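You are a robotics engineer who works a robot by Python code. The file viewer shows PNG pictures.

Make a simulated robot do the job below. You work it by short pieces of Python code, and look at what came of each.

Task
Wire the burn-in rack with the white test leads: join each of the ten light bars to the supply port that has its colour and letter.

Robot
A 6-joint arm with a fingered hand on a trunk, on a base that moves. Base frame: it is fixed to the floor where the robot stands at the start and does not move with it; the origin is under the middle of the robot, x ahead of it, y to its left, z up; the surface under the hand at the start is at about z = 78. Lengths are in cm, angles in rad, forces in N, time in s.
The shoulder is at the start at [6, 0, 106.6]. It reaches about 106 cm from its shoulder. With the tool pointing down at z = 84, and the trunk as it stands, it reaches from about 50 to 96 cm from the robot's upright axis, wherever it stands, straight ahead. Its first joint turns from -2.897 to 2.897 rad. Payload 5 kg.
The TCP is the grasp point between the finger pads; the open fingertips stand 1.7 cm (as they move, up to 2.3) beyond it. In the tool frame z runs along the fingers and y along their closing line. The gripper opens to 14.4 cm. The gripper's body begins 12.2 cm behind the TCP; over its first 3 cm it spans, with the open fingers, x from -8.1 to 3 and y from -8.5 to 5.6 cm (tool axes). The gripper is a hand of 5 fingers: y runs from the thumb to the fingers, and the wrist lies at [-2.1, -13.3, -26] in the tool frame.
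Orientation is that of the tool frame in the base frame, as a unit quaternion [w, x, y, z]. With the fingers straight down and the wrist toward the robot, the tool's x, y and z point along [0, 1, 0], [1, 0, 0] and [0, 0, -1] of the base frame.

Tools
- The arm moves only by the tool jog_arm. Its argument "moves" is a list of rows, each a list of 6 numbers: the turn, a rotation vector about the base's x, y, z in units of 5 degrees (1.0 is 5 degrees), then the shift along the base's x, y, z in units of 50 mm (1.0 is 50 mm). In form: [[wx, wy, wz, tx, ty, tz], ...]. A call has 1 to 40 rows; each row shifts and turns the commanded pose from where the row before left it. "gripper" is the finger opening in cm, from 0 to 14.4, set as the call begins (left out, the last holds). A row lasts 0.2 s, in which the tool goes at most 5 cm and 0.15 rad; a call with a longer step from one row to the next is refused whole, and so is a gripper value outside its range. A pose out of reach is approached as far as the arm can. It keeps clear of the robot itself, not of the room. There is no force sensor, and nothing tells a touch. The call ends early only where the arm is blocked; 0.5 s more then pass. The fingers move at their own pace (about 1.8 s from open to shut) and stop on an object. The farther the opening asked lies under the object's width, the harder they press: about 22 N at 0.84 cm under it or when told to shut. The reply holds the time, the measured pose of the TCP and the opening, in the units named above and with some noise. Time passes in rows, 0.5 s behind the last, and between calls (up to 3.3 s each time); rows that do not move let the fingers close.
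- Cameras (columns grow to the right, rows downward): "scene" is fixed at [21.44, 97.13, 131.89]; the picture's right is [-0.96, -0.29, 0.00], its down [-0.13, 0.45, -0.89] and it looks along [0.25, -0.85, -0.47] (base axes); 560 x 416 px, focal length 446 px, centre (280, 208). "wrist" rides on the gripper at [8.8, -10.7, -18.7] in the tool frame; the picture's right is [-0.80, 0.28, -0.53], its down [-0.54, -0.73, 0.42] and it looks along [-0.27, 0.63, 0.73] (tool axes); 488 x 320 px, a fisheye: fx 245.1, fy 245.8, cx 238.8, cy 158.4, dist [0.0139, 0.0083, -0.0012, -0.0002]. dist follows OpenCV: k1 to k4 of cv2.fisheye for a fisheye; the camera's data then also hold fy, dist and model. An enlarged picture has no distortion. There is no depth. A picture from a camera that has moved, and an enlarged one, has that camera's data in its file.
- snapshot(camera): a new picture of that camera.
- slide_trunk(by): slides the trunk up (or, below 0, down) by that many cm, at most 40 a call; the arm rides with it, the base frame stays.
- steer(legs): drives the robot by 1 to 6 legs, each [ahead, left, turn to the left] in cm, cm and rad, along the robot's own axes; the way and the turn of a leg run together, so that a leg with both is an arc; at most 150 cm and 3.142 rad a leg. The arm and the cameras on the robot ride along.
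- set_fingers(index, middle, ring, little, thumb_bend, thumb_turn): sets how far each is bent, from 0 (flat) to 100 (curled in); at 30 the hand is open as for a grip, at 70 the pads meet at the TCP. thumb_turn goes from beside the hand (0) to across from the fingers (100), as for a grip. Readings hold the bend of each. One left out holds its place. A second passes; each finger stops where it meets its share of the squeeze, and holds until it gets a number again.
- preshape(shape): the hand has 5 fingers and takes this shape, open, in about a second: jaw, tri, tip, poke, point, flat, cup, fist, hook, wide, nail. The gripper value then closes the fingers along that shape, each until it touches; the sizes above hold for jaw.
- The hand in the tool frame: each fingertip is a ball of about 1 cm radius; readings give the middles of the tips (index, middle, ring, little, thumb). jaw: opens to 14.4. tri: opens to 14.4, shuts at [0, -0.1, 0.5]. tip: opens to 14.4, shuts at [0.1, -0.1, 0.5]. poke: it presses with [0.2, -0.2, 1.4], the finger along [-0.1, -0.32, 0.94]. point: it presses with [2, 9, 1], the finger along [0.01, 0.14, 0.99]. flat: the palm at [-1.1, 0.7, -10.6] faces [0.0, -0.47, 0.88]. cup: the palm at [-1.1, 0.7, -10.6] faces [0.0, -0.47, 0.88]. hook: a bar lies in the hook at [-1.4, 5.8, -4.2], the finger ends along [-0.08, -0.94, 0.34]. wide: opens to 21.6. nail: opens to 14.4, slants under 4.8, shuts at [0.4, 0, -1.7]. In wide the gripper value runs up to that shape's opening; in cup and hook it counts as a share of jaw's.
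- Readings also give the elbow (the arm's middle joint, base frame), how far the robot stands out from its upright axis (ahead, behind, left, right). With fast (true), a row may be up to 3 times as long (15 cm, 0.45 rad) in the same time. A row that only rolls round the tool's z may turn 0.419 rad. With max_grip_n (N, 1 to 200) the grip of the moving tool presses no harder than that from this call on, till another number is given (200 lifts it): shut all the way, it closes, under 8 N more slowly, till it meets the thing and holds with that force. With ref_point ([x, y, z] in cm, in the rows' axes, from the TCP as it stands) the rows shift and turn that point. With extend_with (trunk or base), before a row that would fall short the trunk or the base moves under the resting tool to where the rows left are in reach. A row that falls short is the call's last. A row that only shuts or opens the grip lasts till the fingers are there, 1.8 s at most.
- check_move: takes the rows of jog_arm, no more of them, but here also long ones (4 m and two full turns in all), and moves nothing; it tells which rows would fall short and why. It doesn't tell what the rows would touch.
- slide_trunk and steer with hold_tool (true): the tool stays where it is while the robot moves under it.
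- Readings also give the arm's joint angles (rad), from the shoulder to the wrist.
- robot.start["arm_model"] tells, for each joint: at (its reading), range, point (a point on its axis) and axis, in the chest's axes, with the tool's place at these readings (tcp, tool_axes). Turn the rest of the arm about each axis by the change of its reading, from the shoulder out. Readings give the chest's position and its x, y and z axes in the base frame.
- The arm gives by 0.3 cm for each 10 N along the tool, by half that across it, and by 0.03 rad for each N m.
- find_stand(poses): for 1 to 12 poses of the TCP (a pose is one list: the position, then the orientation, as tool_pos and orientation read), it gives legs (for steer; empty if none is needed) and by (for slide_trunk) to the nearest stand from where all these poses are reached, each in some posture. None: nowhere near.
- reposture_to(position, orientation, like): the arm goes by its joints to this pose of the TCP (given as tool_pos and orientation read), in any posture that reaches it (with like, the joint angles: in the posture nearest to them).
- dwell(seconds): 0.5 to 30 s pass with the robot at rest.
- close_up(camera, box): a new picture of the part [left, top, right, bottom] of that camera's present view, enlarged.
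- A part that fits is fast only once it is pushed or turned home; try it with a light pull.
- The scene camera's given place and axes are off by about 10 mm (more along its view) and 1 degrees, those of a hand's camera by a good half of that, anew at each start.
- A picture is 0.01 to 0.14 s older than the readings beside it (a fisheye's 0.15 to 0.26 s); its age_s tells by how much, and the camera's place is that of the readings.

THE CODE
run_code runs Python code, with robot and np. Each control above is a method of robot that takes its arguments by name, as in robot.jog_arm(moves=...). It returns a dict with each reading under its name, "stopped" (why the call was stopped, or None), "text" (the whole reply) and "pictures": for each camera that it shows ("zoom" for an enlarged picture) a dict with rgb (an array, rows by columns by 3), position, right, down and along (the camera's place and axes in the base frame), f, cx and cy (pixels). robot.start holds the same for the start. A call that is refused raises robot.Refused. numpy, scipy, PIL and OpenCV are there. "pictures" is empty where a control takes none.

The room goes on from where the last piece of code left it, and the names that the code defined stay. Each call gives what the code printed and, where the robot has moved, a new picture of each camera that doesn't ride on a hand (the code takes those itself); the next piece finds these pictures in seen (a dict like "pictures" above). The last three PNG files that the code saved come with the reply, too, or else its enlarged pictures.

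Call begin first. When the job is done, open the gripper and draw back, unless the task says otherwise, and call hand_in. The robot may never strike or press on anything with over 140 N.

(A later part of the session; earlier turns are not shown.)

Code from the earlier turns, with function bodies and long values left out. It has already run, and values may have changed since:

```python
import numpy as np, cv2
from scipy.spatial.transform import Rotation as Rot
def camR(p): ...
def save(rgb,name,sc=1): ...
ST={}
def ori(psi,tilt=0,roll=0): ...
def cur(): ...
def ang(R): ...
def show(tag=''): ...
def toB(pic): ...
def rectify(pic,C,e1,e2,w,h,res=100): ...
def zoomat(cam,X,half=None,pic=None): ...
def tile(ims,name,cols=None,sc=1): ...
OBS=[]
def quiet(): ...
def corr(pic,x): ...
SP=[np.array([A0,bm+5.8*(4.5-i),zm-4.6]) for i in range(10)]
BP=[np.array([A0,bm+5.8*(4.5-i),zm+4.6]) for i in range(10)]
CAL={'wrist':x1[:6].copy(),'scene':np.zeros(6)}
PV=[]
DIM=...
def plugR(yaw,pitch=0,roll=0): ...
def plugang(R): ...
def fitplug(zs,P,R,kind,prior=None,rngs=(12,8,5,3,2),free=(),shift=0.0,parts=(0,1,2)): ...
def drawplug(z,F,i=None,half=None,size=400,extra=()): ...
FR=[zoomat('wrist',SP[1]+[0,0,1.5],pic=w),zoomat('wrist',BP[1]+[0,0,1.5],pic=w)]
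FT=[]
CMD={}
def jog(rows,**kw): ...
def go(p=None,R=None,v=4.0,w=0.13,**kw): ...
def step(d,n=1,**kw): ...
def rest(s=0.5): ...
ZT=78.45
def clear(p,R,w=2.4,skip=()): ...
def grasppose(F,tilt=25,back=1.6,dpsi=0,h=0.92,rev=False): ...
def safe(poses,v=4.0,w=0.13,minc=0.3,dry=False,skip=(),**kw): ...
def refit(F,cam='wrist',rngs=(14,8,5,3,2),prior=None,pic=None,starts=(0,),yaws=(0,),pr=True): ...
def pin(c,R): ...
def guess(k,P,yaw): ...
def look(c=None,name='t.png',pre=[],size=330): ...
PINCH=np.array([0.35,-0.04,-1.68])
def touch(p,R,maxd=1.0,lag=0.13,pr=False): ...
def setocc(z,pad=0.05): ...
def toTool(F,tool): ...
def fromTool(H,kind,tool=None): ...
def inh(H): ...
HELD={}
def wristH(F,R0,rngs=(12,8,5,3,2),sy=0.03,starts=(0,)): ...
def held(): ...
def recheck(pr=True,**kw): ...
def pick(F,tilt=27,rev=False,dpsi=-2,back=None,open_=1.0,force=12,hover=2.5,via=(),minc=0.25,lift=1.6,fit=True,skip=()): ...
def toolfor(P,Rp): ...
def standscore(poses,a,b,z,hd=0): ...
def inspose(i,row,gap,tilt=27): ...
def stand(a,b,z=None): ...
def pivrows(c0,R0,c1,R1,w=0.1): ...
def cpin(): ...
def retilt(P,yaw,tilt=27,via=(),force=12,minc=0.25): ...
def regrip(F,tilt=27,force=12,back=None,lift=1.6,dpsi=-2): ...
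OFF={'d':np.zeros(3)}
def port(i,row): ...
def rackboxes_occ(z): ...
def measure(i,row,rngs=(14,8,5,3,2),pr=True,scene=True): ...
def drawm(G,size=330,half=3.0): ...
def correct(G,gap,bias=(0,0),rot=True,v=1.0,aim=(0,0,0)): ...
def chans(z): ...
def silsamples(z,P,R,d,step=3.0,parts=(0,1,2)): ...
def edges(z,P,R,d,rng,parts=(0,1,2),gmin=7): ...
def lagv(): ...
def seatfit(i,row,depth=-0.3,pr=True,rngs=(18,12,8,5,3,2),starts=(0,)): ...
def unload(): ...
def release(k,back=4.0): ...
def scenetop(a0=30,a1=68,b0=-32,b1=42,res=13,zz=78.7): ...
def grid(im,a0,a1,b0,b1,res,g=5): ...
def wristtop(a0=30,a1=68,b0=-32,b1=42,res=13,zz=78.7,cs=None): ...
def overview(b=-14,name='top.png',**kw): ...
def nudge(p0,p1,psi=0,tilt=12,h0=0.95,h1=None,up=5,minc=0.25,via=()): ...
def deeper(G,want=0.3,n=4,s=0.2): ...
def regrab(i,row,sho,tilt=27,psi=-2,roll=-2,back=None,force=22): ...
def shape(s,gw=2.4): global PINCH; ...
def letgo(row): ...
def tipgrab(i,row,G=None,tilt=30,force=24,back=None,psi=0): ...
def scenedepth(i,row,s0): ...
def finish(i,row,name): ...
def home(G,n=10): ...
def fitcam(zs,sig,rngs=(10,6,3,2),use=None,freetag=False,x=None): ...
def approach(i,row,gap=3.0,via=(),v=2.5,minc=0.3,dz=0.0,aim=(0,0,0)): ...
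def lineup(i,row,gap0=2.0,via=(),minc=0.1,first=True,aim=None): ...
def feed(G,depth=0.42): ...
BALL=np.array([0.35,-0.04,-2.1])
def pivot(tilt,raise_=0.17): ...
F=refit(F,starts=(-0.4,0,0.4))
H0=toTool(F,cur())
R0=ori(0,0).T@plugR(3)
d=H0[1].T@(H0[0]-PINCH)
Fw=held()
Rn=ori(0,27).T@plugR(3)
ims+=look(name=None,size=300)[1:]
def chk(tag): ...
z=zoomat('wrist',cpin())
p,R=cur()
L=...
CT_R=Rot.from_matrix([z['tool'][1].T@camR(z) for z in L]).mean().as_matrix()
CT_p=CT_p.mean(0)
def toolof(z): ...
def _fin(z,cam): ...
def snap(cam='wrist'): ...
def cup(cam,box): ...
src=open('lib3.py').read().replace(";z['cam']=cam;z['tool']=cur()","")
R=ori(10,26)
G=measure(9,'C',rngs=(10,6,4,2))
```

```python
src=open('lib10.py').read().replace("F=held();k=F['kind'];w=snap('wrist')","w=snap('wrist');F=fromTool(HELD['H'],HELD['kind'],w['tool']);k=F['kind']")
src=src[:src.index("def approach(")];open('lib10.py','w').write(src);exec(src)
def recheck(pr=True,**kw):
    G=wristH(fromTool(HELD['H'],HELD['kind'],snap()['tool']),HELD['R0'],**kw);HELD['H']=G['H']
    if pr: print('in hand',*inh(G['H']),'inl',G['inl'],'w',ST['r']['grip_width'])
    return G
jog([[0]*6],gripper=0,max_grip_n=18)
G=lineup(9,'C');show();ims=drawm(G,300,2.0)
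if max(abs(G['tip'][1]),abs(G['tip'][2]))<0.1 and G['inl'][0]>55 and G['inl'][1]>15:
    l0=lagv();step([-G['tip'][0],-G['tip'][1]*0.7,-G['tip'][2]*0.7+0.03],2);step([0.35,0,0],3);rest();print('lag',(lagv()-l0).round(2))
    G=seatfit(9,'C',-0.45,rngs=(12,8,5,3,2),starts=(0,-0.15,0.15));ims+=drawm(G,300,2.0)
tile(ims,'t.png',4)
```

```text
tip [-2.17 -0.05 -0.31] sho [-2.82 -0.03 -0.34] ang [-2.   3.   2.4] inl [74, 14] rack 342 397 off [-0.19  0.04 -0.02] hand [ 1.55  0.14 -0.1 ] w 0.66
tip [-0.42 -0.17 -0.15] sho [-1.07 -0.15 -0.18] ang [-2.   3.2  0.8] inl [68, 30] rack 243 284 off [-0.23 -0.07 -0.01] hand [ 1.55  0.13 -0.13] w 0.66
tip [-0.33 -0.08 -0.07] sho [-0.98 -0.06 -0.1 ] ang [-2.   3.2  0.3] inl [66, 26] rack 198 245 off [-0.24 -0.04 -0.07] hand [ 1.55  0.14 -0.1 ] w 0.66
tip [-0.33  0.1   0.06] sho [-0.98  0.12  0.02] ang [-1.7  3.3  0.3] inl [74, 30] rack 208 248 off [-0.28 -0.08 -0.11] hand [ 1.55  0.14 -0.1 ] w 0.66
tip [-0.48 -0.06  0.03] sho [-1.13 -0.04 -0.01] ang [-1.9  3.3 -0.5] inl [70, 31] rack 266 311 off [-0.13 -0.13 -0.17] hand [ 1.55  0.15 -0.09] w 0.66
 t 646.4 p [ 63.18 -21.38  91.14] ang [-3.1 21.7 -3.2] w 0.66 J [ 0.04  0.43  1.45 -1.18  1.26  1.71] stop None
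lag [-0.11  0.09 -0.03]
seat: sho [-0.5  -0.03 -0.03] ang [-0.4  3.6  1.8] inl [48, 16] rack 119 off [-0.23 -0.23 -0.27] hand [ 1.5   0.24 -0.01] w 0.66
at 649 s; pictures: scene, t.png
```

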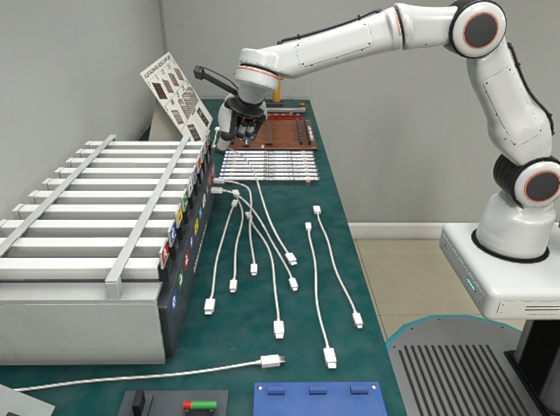

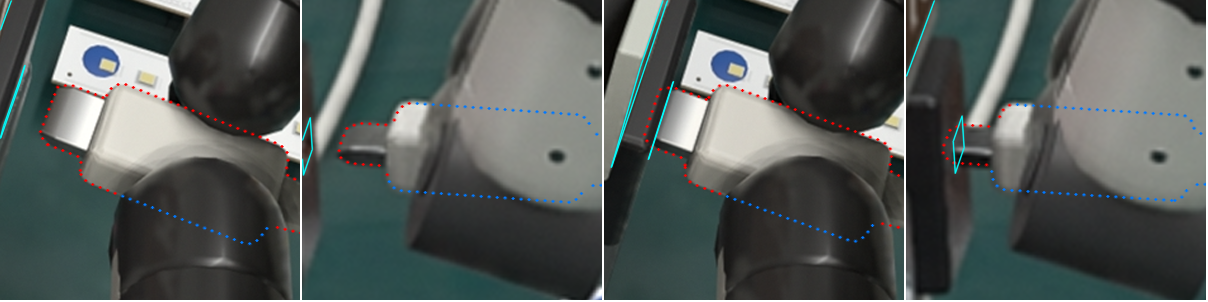

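```python
src=open('lib5.py').read().replace("if shift else sh)","if np.any(shift) else sh)").replace("if shift: o.append","if np.any(shift): o.append").replace("if shift else 0)","if np.any(shift) else 0)")
src=src[:src.index("def silsamples(")]+src[src.index("def samp3d("):src.index("def chan(z)")]+src[src.index("def occl("):src.index("def edges(")]+src[src.index("def fitplug("):]
src=src.replace("DIM={'A'","DIM_OLD={'A'");open('lib5.py','w').write(src);exec(src)
lib15=r'''
def seatfit(i,row,depth=-0.3,pr=True,rngs=(16,10,6,4,2),starts=(0,)):
    X=port(i,row);k=row;w=snap('wrist');zw=setocc(zoomat('wrist',X+[-1.3,0,0]-OFF['d'],pic=w,half=44));ex=[zw]
    for Y in ([X+[0,5.8 if i>0 else 0,2.5],BP[i]+[0,2,1]] if row=='A' else [X+[0,5.8 if i>0 else 1,2.5],SP[i]+[0,0,2.5]]):
        e=zoomat('wrist',Y-OFF['d'],pic=w,half=50)
        if e is not None: ex.append(setocc(e))
    x,raw,E=fitcam(ex,np.array([.25,.25,.15,.003,.003,.003]),rngs=(16,10,6,3,2),x=np.r_[camR(zw).T@OFF['d'],0,0,0],use=lambda n,j:not(n=='rim'+row and j>=i))
    nr=int((np.abs(raw)<1).sum())
    if nr<200: x=np.r_[camR(zw).T@OFF['d'],0,0,0]
    zr=corr(zw,x);Rd=camR(zr)@camR(zw).T;T=lambda P:zr['position']+Rd@(P-zw['position']);zr['occ']=[(T(c),r) for c,r in zw['occ']]
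    s=zoomat('scene',X+[-1.3,0,0]);s['occ']=[(c,r-0.15) for c,r in zr['occ']];zs=[zr,s]
    for z in zs: z['amax']=X[0]-0.02 if z is zr else X[0]+0.1
    def prior(P,Rp):
        q=P+Rp[:,0]*(X[0]-P[0]);return np.r_[(q-X)[1:]/0.03,plugang(Rp)/[4,4,2]]
    G=None
    for s_ in starts:
        g=fitplug(zs,X+[depth+s_,0,0],np.eye(3),k,prior=prior,rngs=rngs,shift=np.array([[0.04 if nr>300 else 0.15],[0.008]]))
        if G is None or g['inl'][0]+2*g['inl'][1]>G['inl'][0]+2*G['inl'][1]: G=g
    G.update(zs=zs,i=i,row=row,sho=G['P']-X,ang=plugang(G['R']),tip=G['P']+G['R']@[DIM[k][4],0,0]-X)
    p,R=zw['tool'];sh=camR(zr)[:,:2]@G['sh'][0];G['pin']=G['R'].T@(G['P']-sh-T(p+R@PINCH));G['off']=T(X)-X+sh
    if pr: print('seat: sho',G['sho'].round(2),'ang',G['ang'].round(1),'inl',G['inl'],'rack',nr,'off',G['off'].round(2),'hand',G['pin'].round(2),'w',ST['r']['grip_width'])
    return G
def press(G,want=0.0,n=8,s=0.2,maxlag=0.7):
    """push with the grip as it is, till the shoulder reaches want or the fingers slide"""
    i,row=G['i'],G['row'];l0=lagv();x0=G['pin'][0];log=[];hit=0
    for j in range(n):
        last=G['sho'][0];step([s,0,0.03 if G['ang'][1]>2.5 else 0],2);rest();lg=lagv()-l0
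        G=seatfit(i,row,min(last+0.05,0),pr=False,starts=(0,0.2) if last<-0.15 else (0,),rngs=(12,8,5,3,2))
        log.append(f"({lg[0]:.2f} {G['sho'][0]:.2f} {G['ang'][0]:.0f} {G['ang'][1]:.0f} {G['pin'][0]:.2f} {G['inl']})")
        if G['sho'][0]>=want-0.025: hit+=1
        if hit>=(2 if want==0 else 1) or G['pin'][0]<max(1.05,x0-0.5) or lg[0]<-maxlag or G['inl'][0]<25: break
    print('press (lag shoulder yaw pitch pinch inl)',*log,'w',ST['r']['grip_width']);return G
'''
open('lib15.py','w').write(lib15);exec(lib15)
OFF['d']=np.array([-0.2,-0.08,-0.08])
G=seatfit(9,'C',-0.5);G=press(G,0.0,n=6);tile(drawm(G,350,2.0),'t.png')
```

```text
seat: sho [-0.48 -0.   -0.03] ang [-0.3  3.5  0.7] inl [57, 21] rack 76 off [-0.17 -0.07 -0.09] hand [ 1.45  0.1  -0.19] w 0.66
press (lag shoulder yaw pitch pinch inl) (-0.16 -0.45 0 3 1.36 [56, 20]) (-0.16 -0.12 0 4 1.28 [42, 7]) (-0.09 -0.12 0 5 1.25 [21, 13]) w 0.68
at 652 s; pictures: scene, t.png
```

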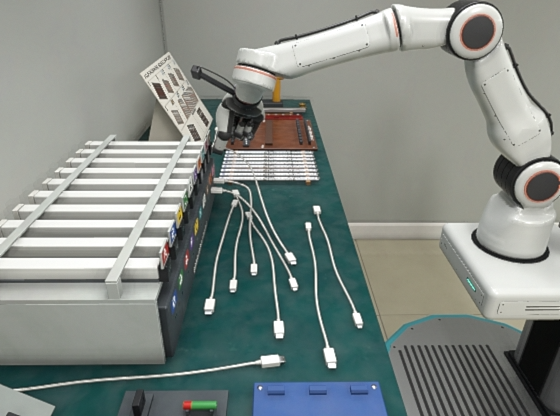

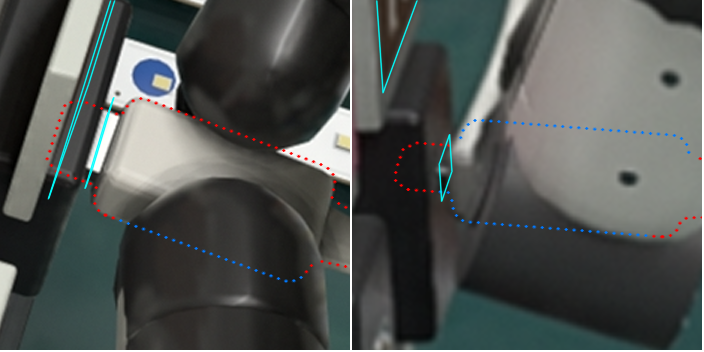

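```python
letgo('C');G,ok=tipgrab(9,'C');ims=drawm(G,300,2.2)
if ok:
    G=home(G);G=finish(9,'C','L6');ims+=drawm(G,300,2.2)
tile(ims,'t.png',4)
```

```text
seat: sho [-0.1   0.02 -0.01] ang [-3.7  7.7  1.5] inl [116, 96] rack 390 off [-0.19 -0.08 -0.06] hand [ 4.    0.18 -4.43] w 1.98
seat: sho [-0.09 -0.   -0.01] ang [-3.2  8.7  2. ] inl [138, 23] rack 328 off [-0.14 -0.05 -0.07] hand [ 1.61 -0.03  0.32] w 2.02
push (lag shoulder yaw pitch inl) (-0.24 -0.09 5 5 [63, 30]) (-0.37 -0.03 4 4 [62, 23]) (-0.61 0.01 4 5 [58, 18]) (-0.63 0.02 2 4 [58, 15]) hand [ 1.6  -0.12  0.14]
seat: sho [0.01 0.01 0.  ] ang [-0.   2.5  0.3] inl [104, 95] rack 733 off [-0.17 -0.09 -0.12] hand [ 5.32 -0.08 -5.06] w 1.9
at 677 s; pictures: scene, t.png
```

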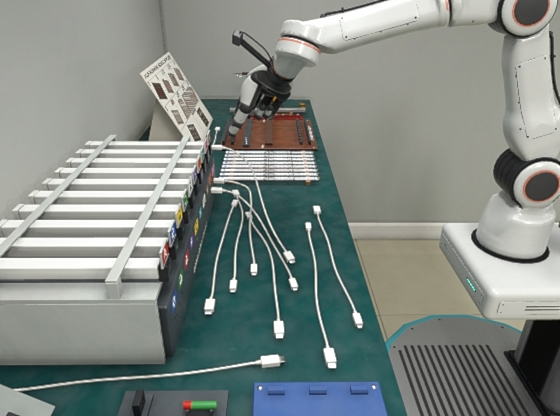

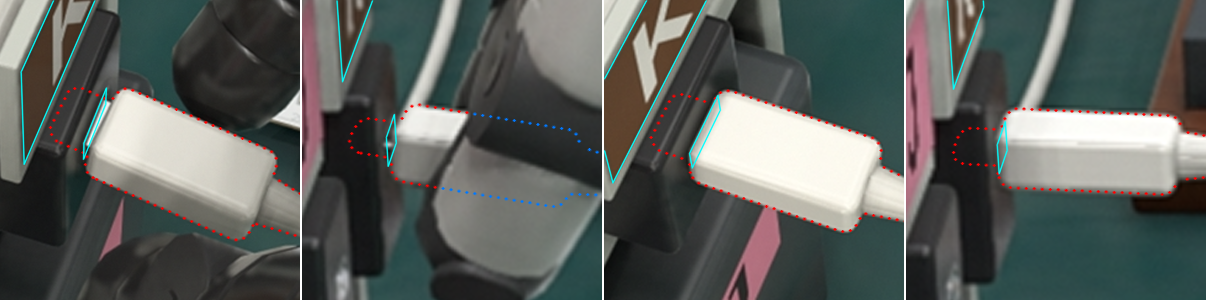

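```python
safe([(pin((52,-16,101),ori(20,20)),ori(20,20))]);shape('nail',2.6)
safe([(pin((50,0,94),ori(85,15)),ori(85,15))]);rest()
z=zoomat('wrist',[48,8,79],half=75)
tile([scenetop(35,66,-25,35,res=11),grid(rectify(z,[48,8,78.8],[0,-1,0],[-1,0,0],22,17,20).copy(),39.5,56.5,-3,19,20)],'top.png')
```

```text
at 685 s; pictures: scene, top.png
```

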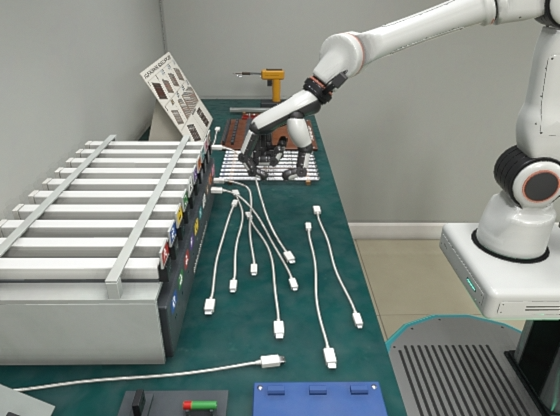

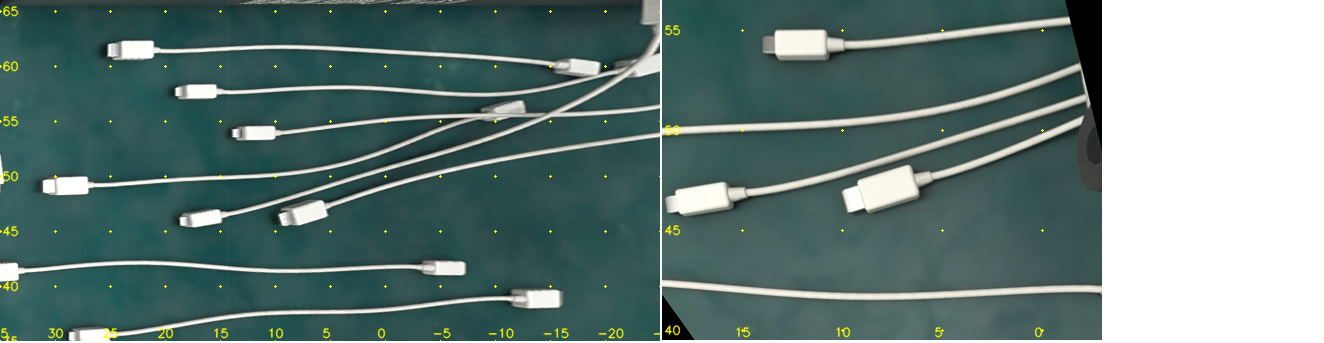

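```python
nudge((49.0,8.0),(47.1,7.5),psi=12,h0=1.4,h1=1.1,via=[(pin((49,6,88),ori(12,12)),ori(12,12))])
safe([(pin((47,6,85),ori(95,20)),ori(95,20))],gripper=2.4);rest()
F=refit(guess('A',(45.2,8.6),105),starts=(-0.5,0.3),yaws=(0,-10,10),rngs=(30,14,8,5,3,2))
z=zoomat('wrist',F['P'],half=55);save(grid(rectify(z,[46,8,78.8],[0,-1,0],[-1,0,0],16,14,22).copy(),39,53,0,16,22),'t.png')
```

```text
nudge lag [-0.13 -0.15 -0.42] [-0.04  0.12 -0.14]
A wrist [44.95  8.17 78.95] [106.2  -0.    0. ] inl [105] [193] [0.33]
at 695 s; pictures: scene, t.png
```

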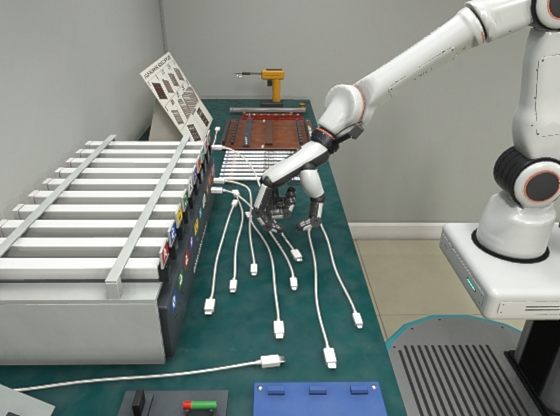

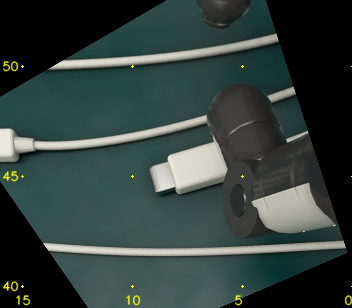

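```python
G=pick(F,tilt=26,dpsi=-2,open_=0.8)
R=ori(15,26);safe([(pin((46,5,86),CMD['R']),None),(pin((51,-2,89),ori(50,26)),ori(50,26)),(pin((56,-9,85),R),R)],v=1.5,w=0.08);rest()
G=recheck();G=measure(7,'A',rngs=(10,6,4,2));print(inh(HELD['H']));tile(drawm(G,330,2.6),'t.png',2)
```

```text
A wrist [45.14  8.11 78.95] [106.2  -0.   -0. ] inl [141] [219] [0.26]
touch lag [0.21, 0.38] pinch h 0.82
in hand [1.52 0.   0.33] [ 13.1 -13.5   4.9] inl [84] w 1.47
in hand [ 1.42 -0.04  0.2 ] [  1.9 -30.7   2.9] inl [121] w 1.47
tip [-7.27  1.12  0.86] sho [-8.12  0.82  0.87] ang [19.3 -0.6  0.3] inl [141, 61] rack 518 549 off [-0.18  0.04  0.11] hand [ 1.45 -0.33 -0.27] w 1.47
(array([ 1.45, -0.33, -0.27]), array([  5. , -26.6,   2.2]))
at 710 s; pictures: scene, t.png
```

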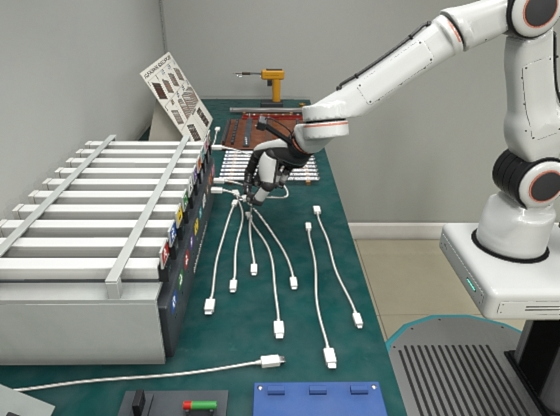

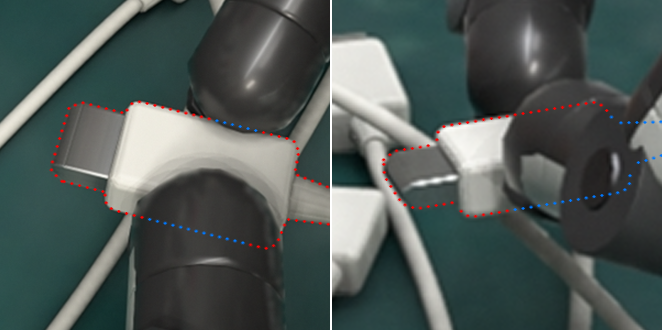

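```python
print(ST['r']['fingertips'][0],ST['r']['fingertips'][4])
def ymid():
    T=ST['r']['fingertips'];return (T[0][1]+T[4][1])/2+0.12-PINCH[1]
for f in('lib9.py','lib10.py'):
    s=open(f).read().replace("(d[1]+0.02)/0.12","(d[1]-ymid())/0.12").replace("(d[1]+0.02)/sy","(d[1]-ymid())/sy");open(f,'w').write(s)
exec(open('lib10.py').read());s=open('lib9.py').read();exec(s[s.index("def wristH"):s.index("def held")])
def insert1(i,row,via=(),force=18,minc=0.1):
    jog([[0]*6],gripper=0,max_grip_n=force)
    G=lineup(i,row,via=via,minc=minc);ims=drawm(G,300,2.2);M=DIM[row][4]
    if max(abs(G['tip'][1]),abs(G['tip'][2]))<0.11 and G['inl'][0]>50 and G['inl'][1]>12 and np.abs(G['ang']).max()<8:
        l0=lagv();step([-G['tip'][0],-G['tip'][1]*0.7,-G['tip'][2]*0.7+0.02],2);step([0.35,0,0],3);rest()
        G=seatfit(i,row,0.18-M,rngs=(12,8,5,3,2),starts=(0,-0.15,0.15))
        if G['tip'][0]>0.08 and G['inl'][0]>35: G=press(G,0.4-M,n=5)
        ims+=drawm(G,300,2.2)
    tile(ims,'t.png',4);return G
def insert2(i,row,name):
    letgo(row);G,ok=tipgrab(i,row);ims=drawm(G,280,2.2)[1:]
    if ok: G=home(G);G=finish(i,row,name);ims+=drawm(G,280,2.2)
    tile(ims,'t.png',4);return G
G=insert1(7,'A')
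```

```text
[0.42, 1.9, -1.69] [0.29, -1.34, -1.91]
tip [-1.88  0.13 -0.57] sho [-2.78  0.11 -0.58] ang [1.3 0.4 0. ] inl [115, 35] rack 539 601 off [-0.24  0.02 -0.01] hand [ 1.49 -0.32 -0.34] w 1.22
tip [-0.43 -0.02 -0.02] sho [-1.33 -0.05 -0.03] ang [ 1.4  0.7 -0.2] inl [79, 17] rack 476 492 off [-0.11 -0.02 -0.  ] hand [ 1.49 -0.32 -0.34] w 1.22
seat: sho [-0.64 -0.02 -0.02] ang [ 2.7  1.5 -0.4] inl [84, 10] rack 486 off [-0.14 -0.1  -0.05] hand [ 1.41 -0.3  -0.34] w 1.21
press (lag shoulder yaw pitch pinch inl) (-0.07 -0.56 4 1 1.37 [75, 12]) (-0.21 -0.43 3 1 1.35 [72, 12]) w 1.17
at 719 s; pictures: scene, t.png
```

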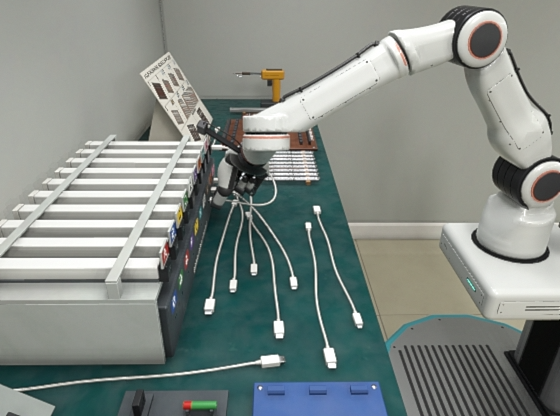

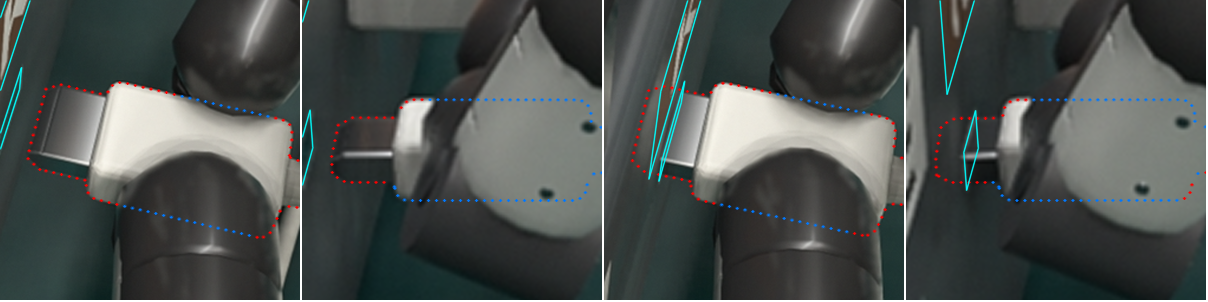

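```python
G=insert2(7,'A','L6')
safe([(pin((54,-12,101),ori(10,25)),ori(10,25))]);shape('nail',2.25)
save(scenetop(33,66,-32,40,res=11),'top.png')
```

```text
seat: sho [-0.47  0.   -0.1 ] ang [0.3 8.2 1.4] inl [115, 118] rack 811 off [-0.18  0.07 -0.13] hand [ 3.86 -0.58 -4.73] w 2.66
seat: sho [-0.48  0.   -0.09] ang [0.4 8.5 1.6] inl [153, 40] rack 569 off [-0.05  0.01  0.01] hand [1.76 0.03 0.3 ] w 2.38
push (lag shoulder yaw pitch inl) (-0.12 -0.50 2 5 [77, 36]) (-0.33 -0.46 3 4 [77, 32]) (-0.28 -0.38 2 3 [75, 30]) (-0.29 0.02 -0 1 [68, 28]) (-0.41 0.03 0 0 [67, 28]) hand [ 1.68 -0.13  0.12]
seat: sho [ 0.    0.02 -0.01] ang [0.  3.2 1.7] inl [117, 114] rack 793 off [-0.22  0.03 -0.  ] hand [ 5.33 -0.32 -5.26] w 2.55
neighbour 0.02 [0.  1.8 1.7] [109, 107]
at 748 s; pictures: scene, t.png, top.png
```

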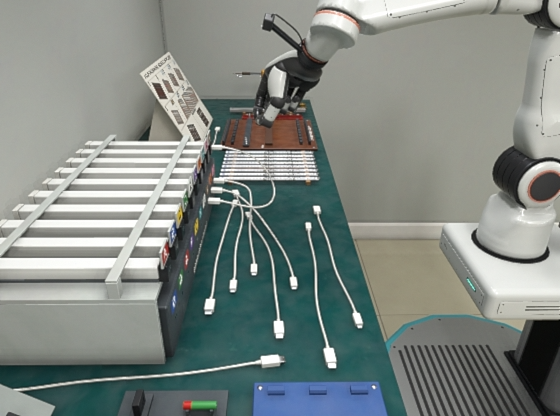

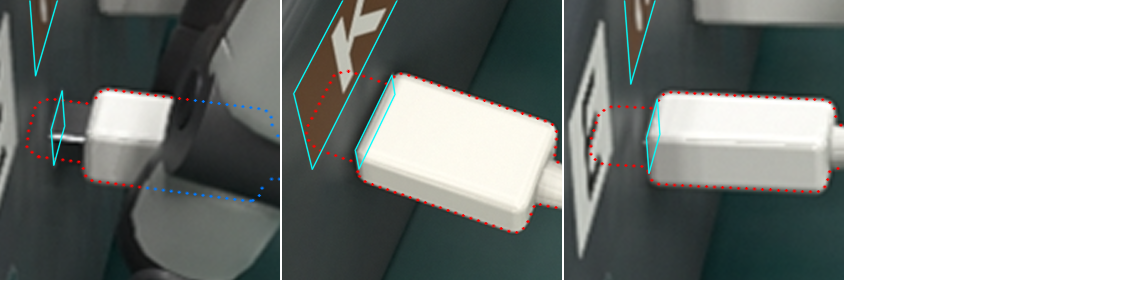

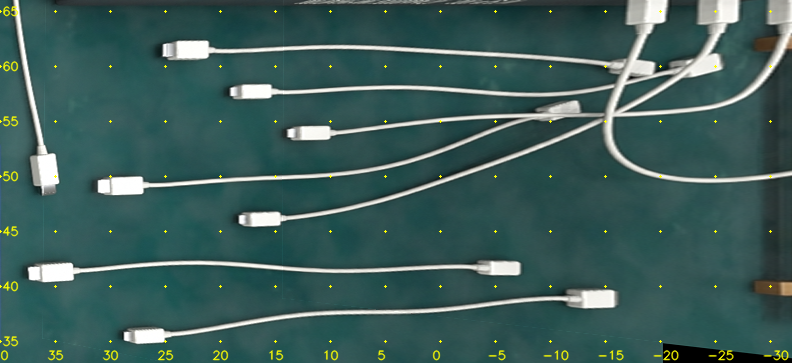

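```python
lib16=r'''
def touch(p,R,maxd=1.0,lag=0.13,pr=False):
    go(p+[0,0,1.0],R,v=1.5);rest();o1=lagv()[2];go(p+[0,0,0.6],R,v=0.4);off=(o1+lagv()[2])/2
    go(p+[0,0,0.15-off],R,v=0.4);d=0;log=[]
    while d<maxd:
        l=lagv()[2]-off;log.append(round(float(l),2))
        if len(log)>1 and l>lag+0.04 and log[-2]>0.04: break
        if l>0.33: break
        step([0,0,-0.11]);d+=0.11
    pp,RR=snap()['tool'];print('touch lag',log,'pinch h',round((pp+RR@PINCH)[2]-ZT,2))
def hoverfit(F,p,R,gw,via=(),minc=0.25,hover=2.5,skip=()):
    safe(list(via)+[(p+[0,0,hover],R)],gripper=gw,minc=minc,skip=skip);rest()
    F0=F;F=refit(F,starts=(-0.5,0,0.5),rngs=(24,14,8,5,3,2))
    if F['inl'][0]<45 or np.linalg.norm(F['P']-F0['P'])>1.5:
        save(drawplug(F['z'],F,half=4),'t.png');raise RuntimeError('poor fit')
    return F
def pickpiv(F,via=(),open_=0.9,back=1.6,to=35,minc=0.25,dpsi=-2,lift=1.6,rev=False,skip=()):
    k=F['kind'];gw=DIM[k][1]+open_;p,R=grasppose(F,0,back=back,h=0.7,dpsi=dpsi,rev=rev);F=hoverfit(F,p,R,gw,via,minc,skip=skip)
    p,R=grasppose(F,0,back=back,h=0.7,dpsi=dpsi,rev=rev);c=clear(p,R,gw,skip)
    if c[0]<minc: raise RuntimeError(f'tight {c}')
    touch(p,R,lag=0.1);R0=ori(0,0).T@plugR(183 if rev else 3);HELD.update(H=(PINCH+R0@[back,0,-0.05],R0),R0=R0,kind=k)
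    jog([[0]*6]*2,gripper=0,max_grip_n=5);rest(1);jog([[0]*6]*2,gripper=0,max_grip_n=12);step([0,0,0.1]);G=recheck(rngs=(20,12,8,5,3,2),starts=(0,-0.3,0.3))
    if to:
        pivot(to,0.12);Rn=ori(0,to-11).T@plugR(3);HELD.update(H=(BALL+Rn@(HELD['H'][1].T@(HELD['H'][0]-BALL)),Rn),R0=Rn)
    step([0,0,0.4],2);step([0,0,lift-0.4],2);rest();G=recheck(rngs=(20,12,8,5,3,2))
    if ST['r']['grip_width']<0.45: save(drawplug(G['z'],G),'t.png');raise RuntimeError('lost or shallow')
    return G
def found(k,P,yaw,**kw):
    F=refit(guess(k,P,yaw),'scene',starts=(-0.8,-0.3,0.3,0.8),rngs=(24,14,8,5,3,2),**kw);F['P']=F['P']+[0.25,0,0];return F
def carry(pts,tilt=25,v=1.4,w=0.07,minc=0.25):
    poses=[]
    for c,ps in pts:
        R=CMD['R'] if ps is None else ori(ps,tilt);poses.append((pin(c,R),R))
    safe(poses,v=v,w=w,minc=minc);rest();return recheck(rngs=(16,10,6,4,2))
'''
open('lib16.py','w').write(lib16);exec(lib16)
F=found('C',(54,13.3),91)
G=pickpiv(F,via=[(pin((52,8,92),ori(70,5)),ori(70,5))])
G=carry([((52,11,85),90),((50,3,91),55),((54,-9,94),20),((58.5,-14.8,92.9),10)])
G=measure(8,'C',rngs=(10,6,4,2));print(inh(HELD['H']));tile(drawm(G,330,2.3),'t.png',2)
```

```text
C scene [53.87 13.38 78.9 ] [90.8  0.  -0. ] inl [85] [102] [0.76]
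C wrist [54.19 13.34 78.9 ] [90.6 -0.  -0. ] inl [99] [178] [0.47]
touch lag [0.01, 0.04, 0.11, 0.17] pinch h 0.71
in hand [ 1.45  0.01 -0.23] [ 3.  -0.3 -0.9] inl [97] w 0.84
in hand [ 1.46  0.02 -0.31] [  1.  -21.2   0.6] inl [112] w 0.68
in hand [ 1.48  0.03 -0.44] [  0.  -20.3   0.4] inl [107] w 0.67
tip [-4.79  1.24 -0.07] sho [-5.42  1.11 -0.16] ang [11.5  8.1 -1. ] inl [95, 29] rack 687 731 off [-0.13 -0.04 -0.13] hand [ 1.48  0.14 -0.23] w 0.67
(array([ 1.48,  0.14, -0.23]), array([  1.8, -17.2,  -0.3]))
at 769 s; pictures: scene, t.png
```

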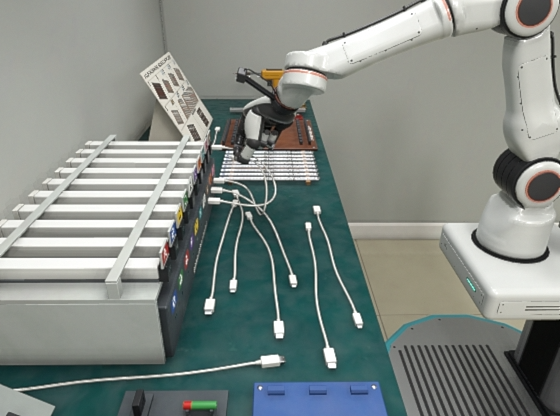

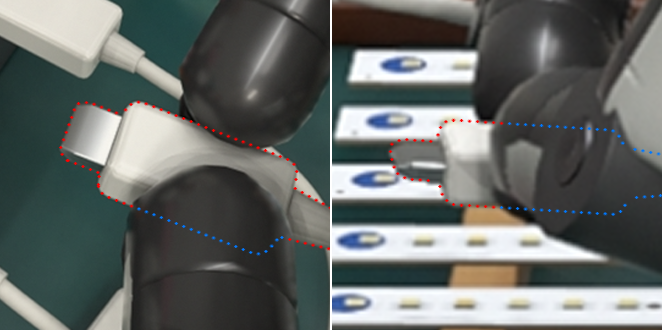

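```python
G=insert1(8,'C',minc=-0.3);show()
```

```text
tip [-1.68  0.44 -0.19] sho [-2.32  0.39 -0.27] ang [ 4.7  6.3 -0.6] inl [57, 37] rack 344 405 off [-0.04  0.   -0.26] hand [ 1.66  0.21 -0.07] w 0.53
tip [-0.29  0.02  0.09] sho [-0.94  0.02  0.07] ang [-0.3  1.6  0.6] inl [65, 18] rack 145 156 off [-0.17  0.13 -0.3 ] hand [ 1.67  0.24 -0.01] w 0.53
tip [-0.46  0.02 -0.04] sho [-1.11  0.07 -0.03] ang [-4.7 -0.5  1.1] inl [54, 19] rack 152 168 off [-0.06  0.2  -0.36] hand [1.68 0.35 0.17] w 0.53
seat: sho [-0.7   0.08  0.03] ang [-8.4 -0.6  0.2] inl [32, 33] rack 107 off [-0.2   0.43 -0.51] hand [1.61 0.21 0.44] w 0.53
 t 776.1 p [ 63.51 -15.73  91.12] ang [-6.7 16.9  1.1] w 0.53 J [-0.04  0.51  1.28 -1.14  1.49  1.59] stop None
at 776 s; pictures: scene, t.png
```

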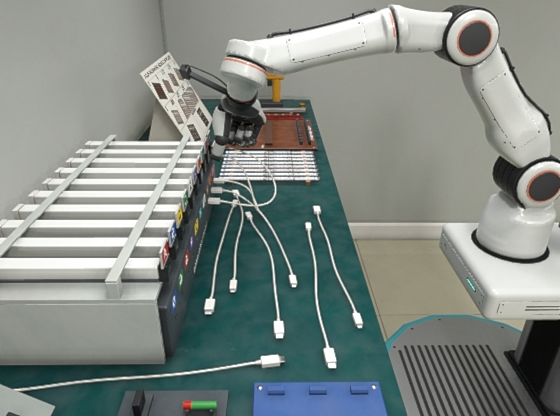

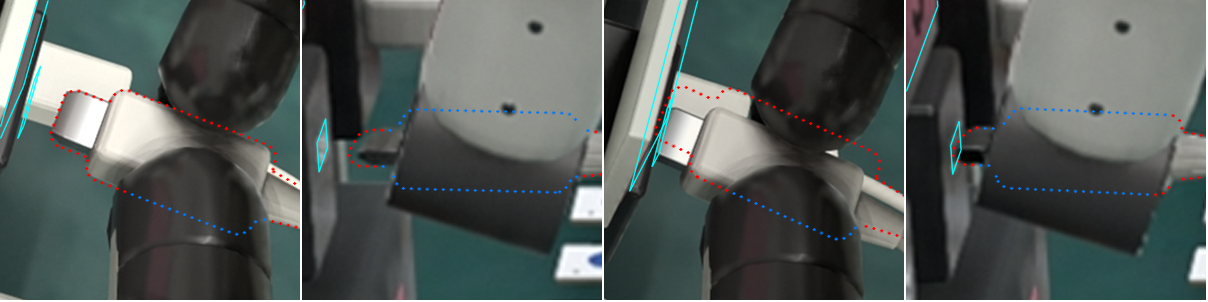

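```python
src=open('lib10.py').read()
src=src.replace("    zw['occ']=zw['occ'][:-4];zr=corr(zw,x)\n","    nr=int((np.abs(raw)<1).sum())\n    if nr<380: x=x0\n    zw['occ']=zw['occ'][:-4];zr=corr(zw,x)\n")
src=src.replace("s['occ']=zr['occ']+[","s['occ']=[(c,r-0.15) for c,r in zr['occ']]+[")
src=src.replace("prior=prior,rngs=rngs,shift=0.015)","prior=prior,rngs=rngs,shift=np.array([[0.015 if nr>=380 else 0.03],[0.01]]))")
src=src.replace("        if keep: o=np.r_[o,(P-P0)*keep/0.06,Rot.from_matrix(R0.T@Rp).as_rotvec(degrees=True)*keep/1.0]","        if keep: o=np.r_[o,(P-P0)*keep/0.06,Rot.from_matrix(R0.T@Rp).as_rotvec(degrees=True)*(1+keep*3)/1.0]")
open('lib10.py','w').write(src);exec(src)
step([-1.5,0,0],2);R=ori(14,23);safe([(pin((58.8,-15.2,93.2),R),R)],v=1,minc=-0.3);rest()
OFF['d']=np.array([-0.13,-0.04,-0.1]);Rn=ori(0,17).T@plugR(2);HELD.update(H=(PINCH+Rn@[1.5,0.14,-0.3],Rn),R0=Rn)
G=measure(8,'C',rngs=(14,10,6,4,2),multi=True);print(inh(HELD['H']),ST['r']['fingertips'][0],ST['r']['fingertips'][4]);tile(drawm(G,400,2.2),'t.png',2)
```

```text
tip [-4.38  0.98  0.19] sho [-5.    0.81  0.11] ang [14.8  7.2  5.7] inl [113, 28] rack 677 752 off [-0.06 -0.01  0.01] hand [ 1.66  0.17 -0.19] w 0.51
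(array([ 1.66,  0.17, -0.19]), array([  1.2, -15.7,   5.9])) [0.63, 1.21, -1.58] [0.48, -1.46, -1.69]
at 778 s; pictures: scene, t.png
```

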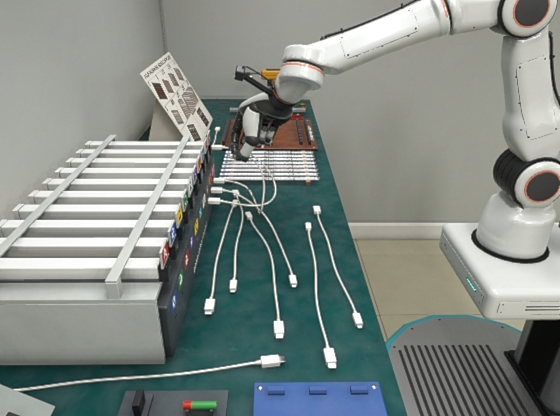

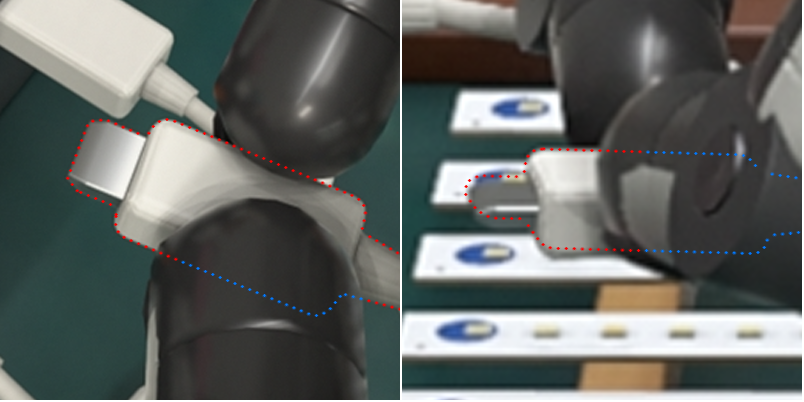

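```python
lib17=r'''
def lineup(i,row,gap0=2.4,via=(),minc=0.1,first=True,aim=None):
    k=row
    if first:
        HELD['R0']=HELD['H'][1].copy();e=inh(HELD['H'])[1];t=-e[1]
        R=ori(float(np.clip(-e[0]+1.5,-2,6)),float(np.clip(t+1,min(24,t+6),30)),float(np.clip(-e[2]*0.7,-4,8)))
        tip=HELD['H'][0]+HELD['H'][1]@[DIM[k][4],0,0];p=port(i,row)-OFF['d']+[-gap0,0,0.1]-R@tip
        safe(list(via)+[(p,R)],v=1.2,w=0.08,minc=minc);rest()
    G=measure(i,row,keep=0.5,rngs=(10,6,4,2))
    for j in range(5):
        if j and abs(G['tip'][1])<0.07 and abs(G['tip'][2])<0.06 and G['tip'][0]>-0.65: break
        d=np.array([-0.42,0,0])-G['tip']
        if j: d*=0.7
        step(d,int(np.linalg.norm(d)/0.7)+1);rest();G=measure(i,row,keep=0.7,rngs=(8,5,3,2))
    return G
def insert1(i,row,via=(),force=None,minc=-0.3,first=True):
    G=lineup(i,row,via=via,minc=minc,first=first);ims=drawm(G,300,2.2);M=DIM[row][4]
    if max(abs(G['tip'][1]),abs(G['tip'][2]))<0.11 and G['inl'][0]>45 and G['inl'][1]>12 and np.abs(G['ang']).max()<10:
        l0=lagv();step([-G['tip'][0],-G['tip'][1]*0.6,-G['tip'][2]*0.6+0.01],2)
        step([0.3,0,0],3,gripper=0,max_grip_n=force or 17);rest()
        G=seatfit(i,row,0.15-M,rngs=(10,6,4,2),starts=(0,-0.15,0.15))
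        if G['tip'][0]>0.07 and G['inl'][0]>35: G=press(G,0.4-M,n=5)
        ims+=drawm(G,300,2.2)
    tile(ims,'t.png',4);return G
'''
open('lib17.py','w').write(lib17);exec(lib17)
src=open('lib15.py').read().replace("if nr<200: x=","if nr<380: x=").replace("0.04 if nr>300 else 0.15","0.04 if nr>=380 else 0.1");open('lib15.py','w').write(src);exec(src)
Rn=ori(0,18.5).T@plugR(0,0,1);c=HELD['H'][0];HELD.update(H=(c+ori(0,18.5).T@[0,-0.05,-0.12],Rn),R0=Rn)
G=insert1(8,'C');show()
```

```text
tip [-2.23  0.07 -0.36] sho [-2.88  0.05 -0.42] ang [ 2.4  5.3 -0. ] inl [74, 44] rack 660 713 off [-0.15 -0.05 -0.09] hand [ 1.67  0.16 -0.15] w 0.51
tip [-0.46  0.14  0.02] sho [-1.11  0.11 -0.04] ang [2.1 5.6 0. ] inl [39, 42] rack 449 475 off [-0.15 -0.04 -0.18] hand [ 1.67  0.26 -0.02] w 0.51
tip [-0.5  -0.3   0.02] sho [-1.14 -0.32 -0.04] ang [ 2.   5.5 -0.1] inl [16, 1] rack 339 448 off [-0.15 -0.04 -0.18] hand [ 1.67  0.14 -0.16] w 0.38
tip [-0.41 -0.02 -0.2 ] sho [-1.05 -0.04 -0.26] ang [ 1.9  5.4 -0. ] inl [17, 29] rack 354 464 off [-0.15 -0.04 -0.18] hand [ 1.64  0.08 -0.24] w 0.41
tip [-0.45 -0.06 -0.09] sho [-1.1  -0.09 -0.15] ang [2.  5.5 0. ] inl [17, 31] rack 331 444 off [-0.15 -0.04 -0.18] hand [ 1.66  0.07 -0.28] w 0.41
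tip [-0.5   0.16 -0.03] sho [-1.15  0.14 -0.1 ] ang [ 1.9  5.5 -0. ] inl [25, 32] rack 355 474 off [-0.15 -0.04 -0.18] hand [ 1.62  0.12 -0.42] w 0.41
 t 785.7 p [ 63.18 -15.4   91.19] ang [ 1.5 24.1 -0.7] w 0.41 J [-0.03  0.37  1.54 -1.14  1.18  1.78] stop None
at 786 s; pictures: scene, t.png
```

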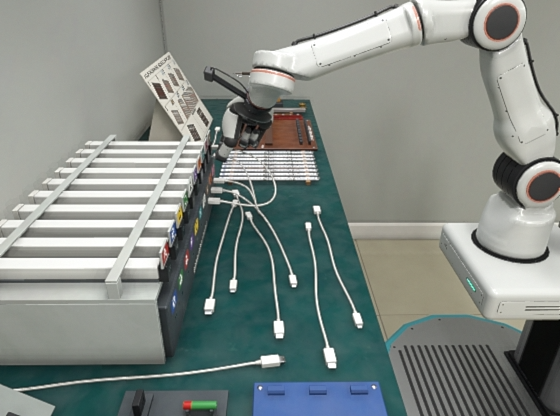

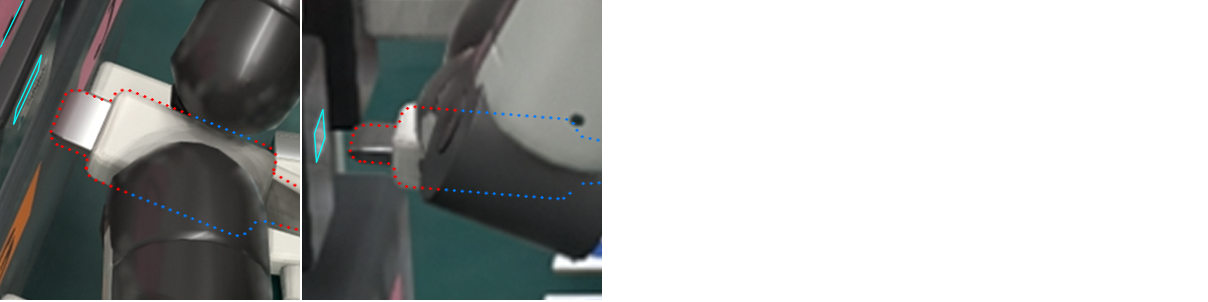

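```python
step([-2.5,0,0.3],3)
poses=[(pin(c,ori(ps,20)),ori(ps,20)) for c,ps in[((54,-9,94),20),((50,3,90),55),((53.5,10.5,83),88)]]
safe(poses,v=1.4,w=0.07);R=CMD['R'];go(pin((54,11.3,ZT+1.25),R),R,v=0.6);show()
jog([[0]*6]*2,gripper=2.2);step([0,0,1.2],2);step([0,0,2.5],2);HELD.clear();rest()
F=refit(guess('C',(54,12.8),88),starts=(-0.5,0.3),yaws=(0,-12,12),rngs=(30,14,8,5,3,2))
tile([drawplug(F['z'],F,half=5,size=330)],'t.png')
```

```text
t 794.1 p [54.23 11.55 77.79] ang [87.5 20.3 -0.1] w 0.43 J [-0.11  0.26  2.01  0.8   0.28 -0.58] stop None
C wrist [53.88 12.97 78.9 ] [91.5 -0.  -0. ] inl [64] [177] [0.36]
at 798 s; pictures: scene, t.png
```

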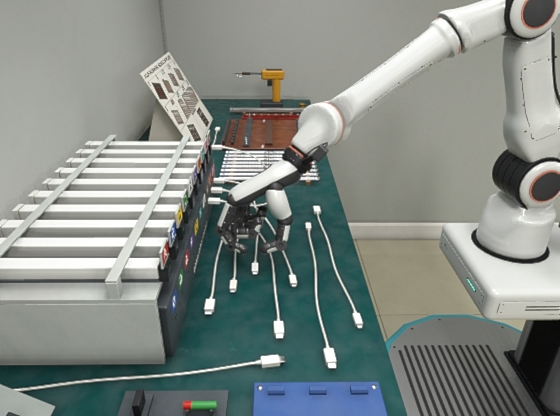

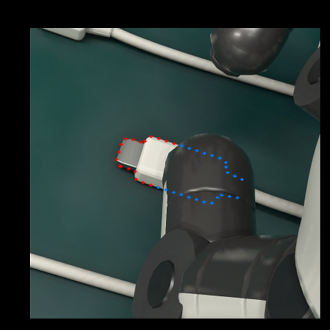

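```python
src=open('lib16.py').read().replace("touch(p,R,lag=0.1);","touch(p,R,lag=0.22);").replace("max_grip_n=12);step([0,0,0.1]);G=recheck","max_grip_n=12);step([0,0,0.15]);G=recheck");open('lib16.py','w').write(src);exec(src)
G=pickpiv(F,to=0,back=1.7)
G=carry([((52,10,85),90),((50,3,91),55),((52,-9,94),20),((52.5,-15.0,93.1),18)],tilt=0)
G=measure(8,'C',rngs=(10,6,4,2));print(inh(HELD['H']));ims=drawm(G,330,2.3);tile(ims,'t.png',2)
```

```text
C wrist [54.06 13.02 78.9 ] [91.7 -0.   0. ] inl [114] [178] [0.48]
touch lag [-0.05, 0.07, 0.14, 0.21, 0.24, 0.32] pinch h 0.61
in hand [ 1.49 -0.08 -0.17] [ 0.9 -3.6 -0.9] inl [102] w 0.9
in hand [ 1.52 -0.02 -0.14] [ 1.9 -3.2 -0.3] inl [102] w 0.83
in hand [ 1.53 -0.03 -0.18] [ 3.9 -2.3  0.7] inl [93] w 0.81
tip [-10.99   1.35  -0.16] sho [-11.59   1.09  -0.16] ang [23.   0.1 -2.7] inl [74, 27] rack 565 605 off [-0.27 -0.02 -0.03] hand [1.62 0.08 0.03] w 0.81
(array([1.62, 0.08, 0.03]), array([ 5.3,  0.1, -2.3]))
at 815 s; pictures: scene, t.png
```

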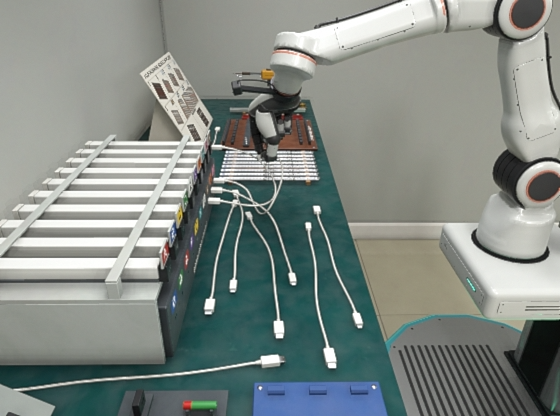

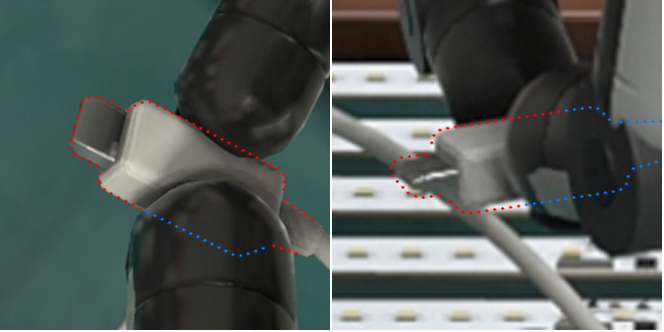

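```python
def tipto(i,row,gap,R,dz=0.0,v=1.2,minc=-0.3):
    k=HELD['kind'];tip=HELD['H'][0]+HELD['H'][1]@[DIM[k][4],0,0];safe([(port(i,row)-OFF['d']+[-gap,0,dz]-R@tip,R)],v=v,w=0.08,minc=minc);rest()
HELD['R0']=HELD['H'][1].copy();R=ori(0,3.5,1)
tipto(8,'C',9.5,R);G=measure(8,'C',keep=0.7,rngs=(8,5,3,2))
step(np.array([-1.0,0,0])-G['tip'],8);rest();G=measure(8,'C',keep=0.7,rngs=(8,5,3,2));show();print(clear(CMD['p'],CMD['R'],1.0))
ims=drawm(G,400,3.2);tile(ims,'t.png',2)
```

```text
tip [-9.32  0.03 -0.55] sho [-9.96 -0.02 -0.6 ] ang [ 4.7  3.8 -1.8] inl [40, 23] rack 478 525 off [-0.44 -0.   -0.18] hand [1.69 0.02 0.05] w 0.85
tip [-1.27  0.04  0.02] sho [-1.92 -0.01 -0.02] ang [ 4.7  3.5 -1.7] inl [26, 27] rack 0 0 off [-0.44 -0.   -0.18] hand [1.69 0.02 0.11] w 0.84
 t 819.8 p [ 62.02 -15.55  90.91] ang [-0.3  3.6  1. ] w 0.84 J [-0.02  0.6   1.11 -1.16  1.7   1.2 ] stop None
(0.24, 'C9')
at 820 s; pictures: scene, t.png
```

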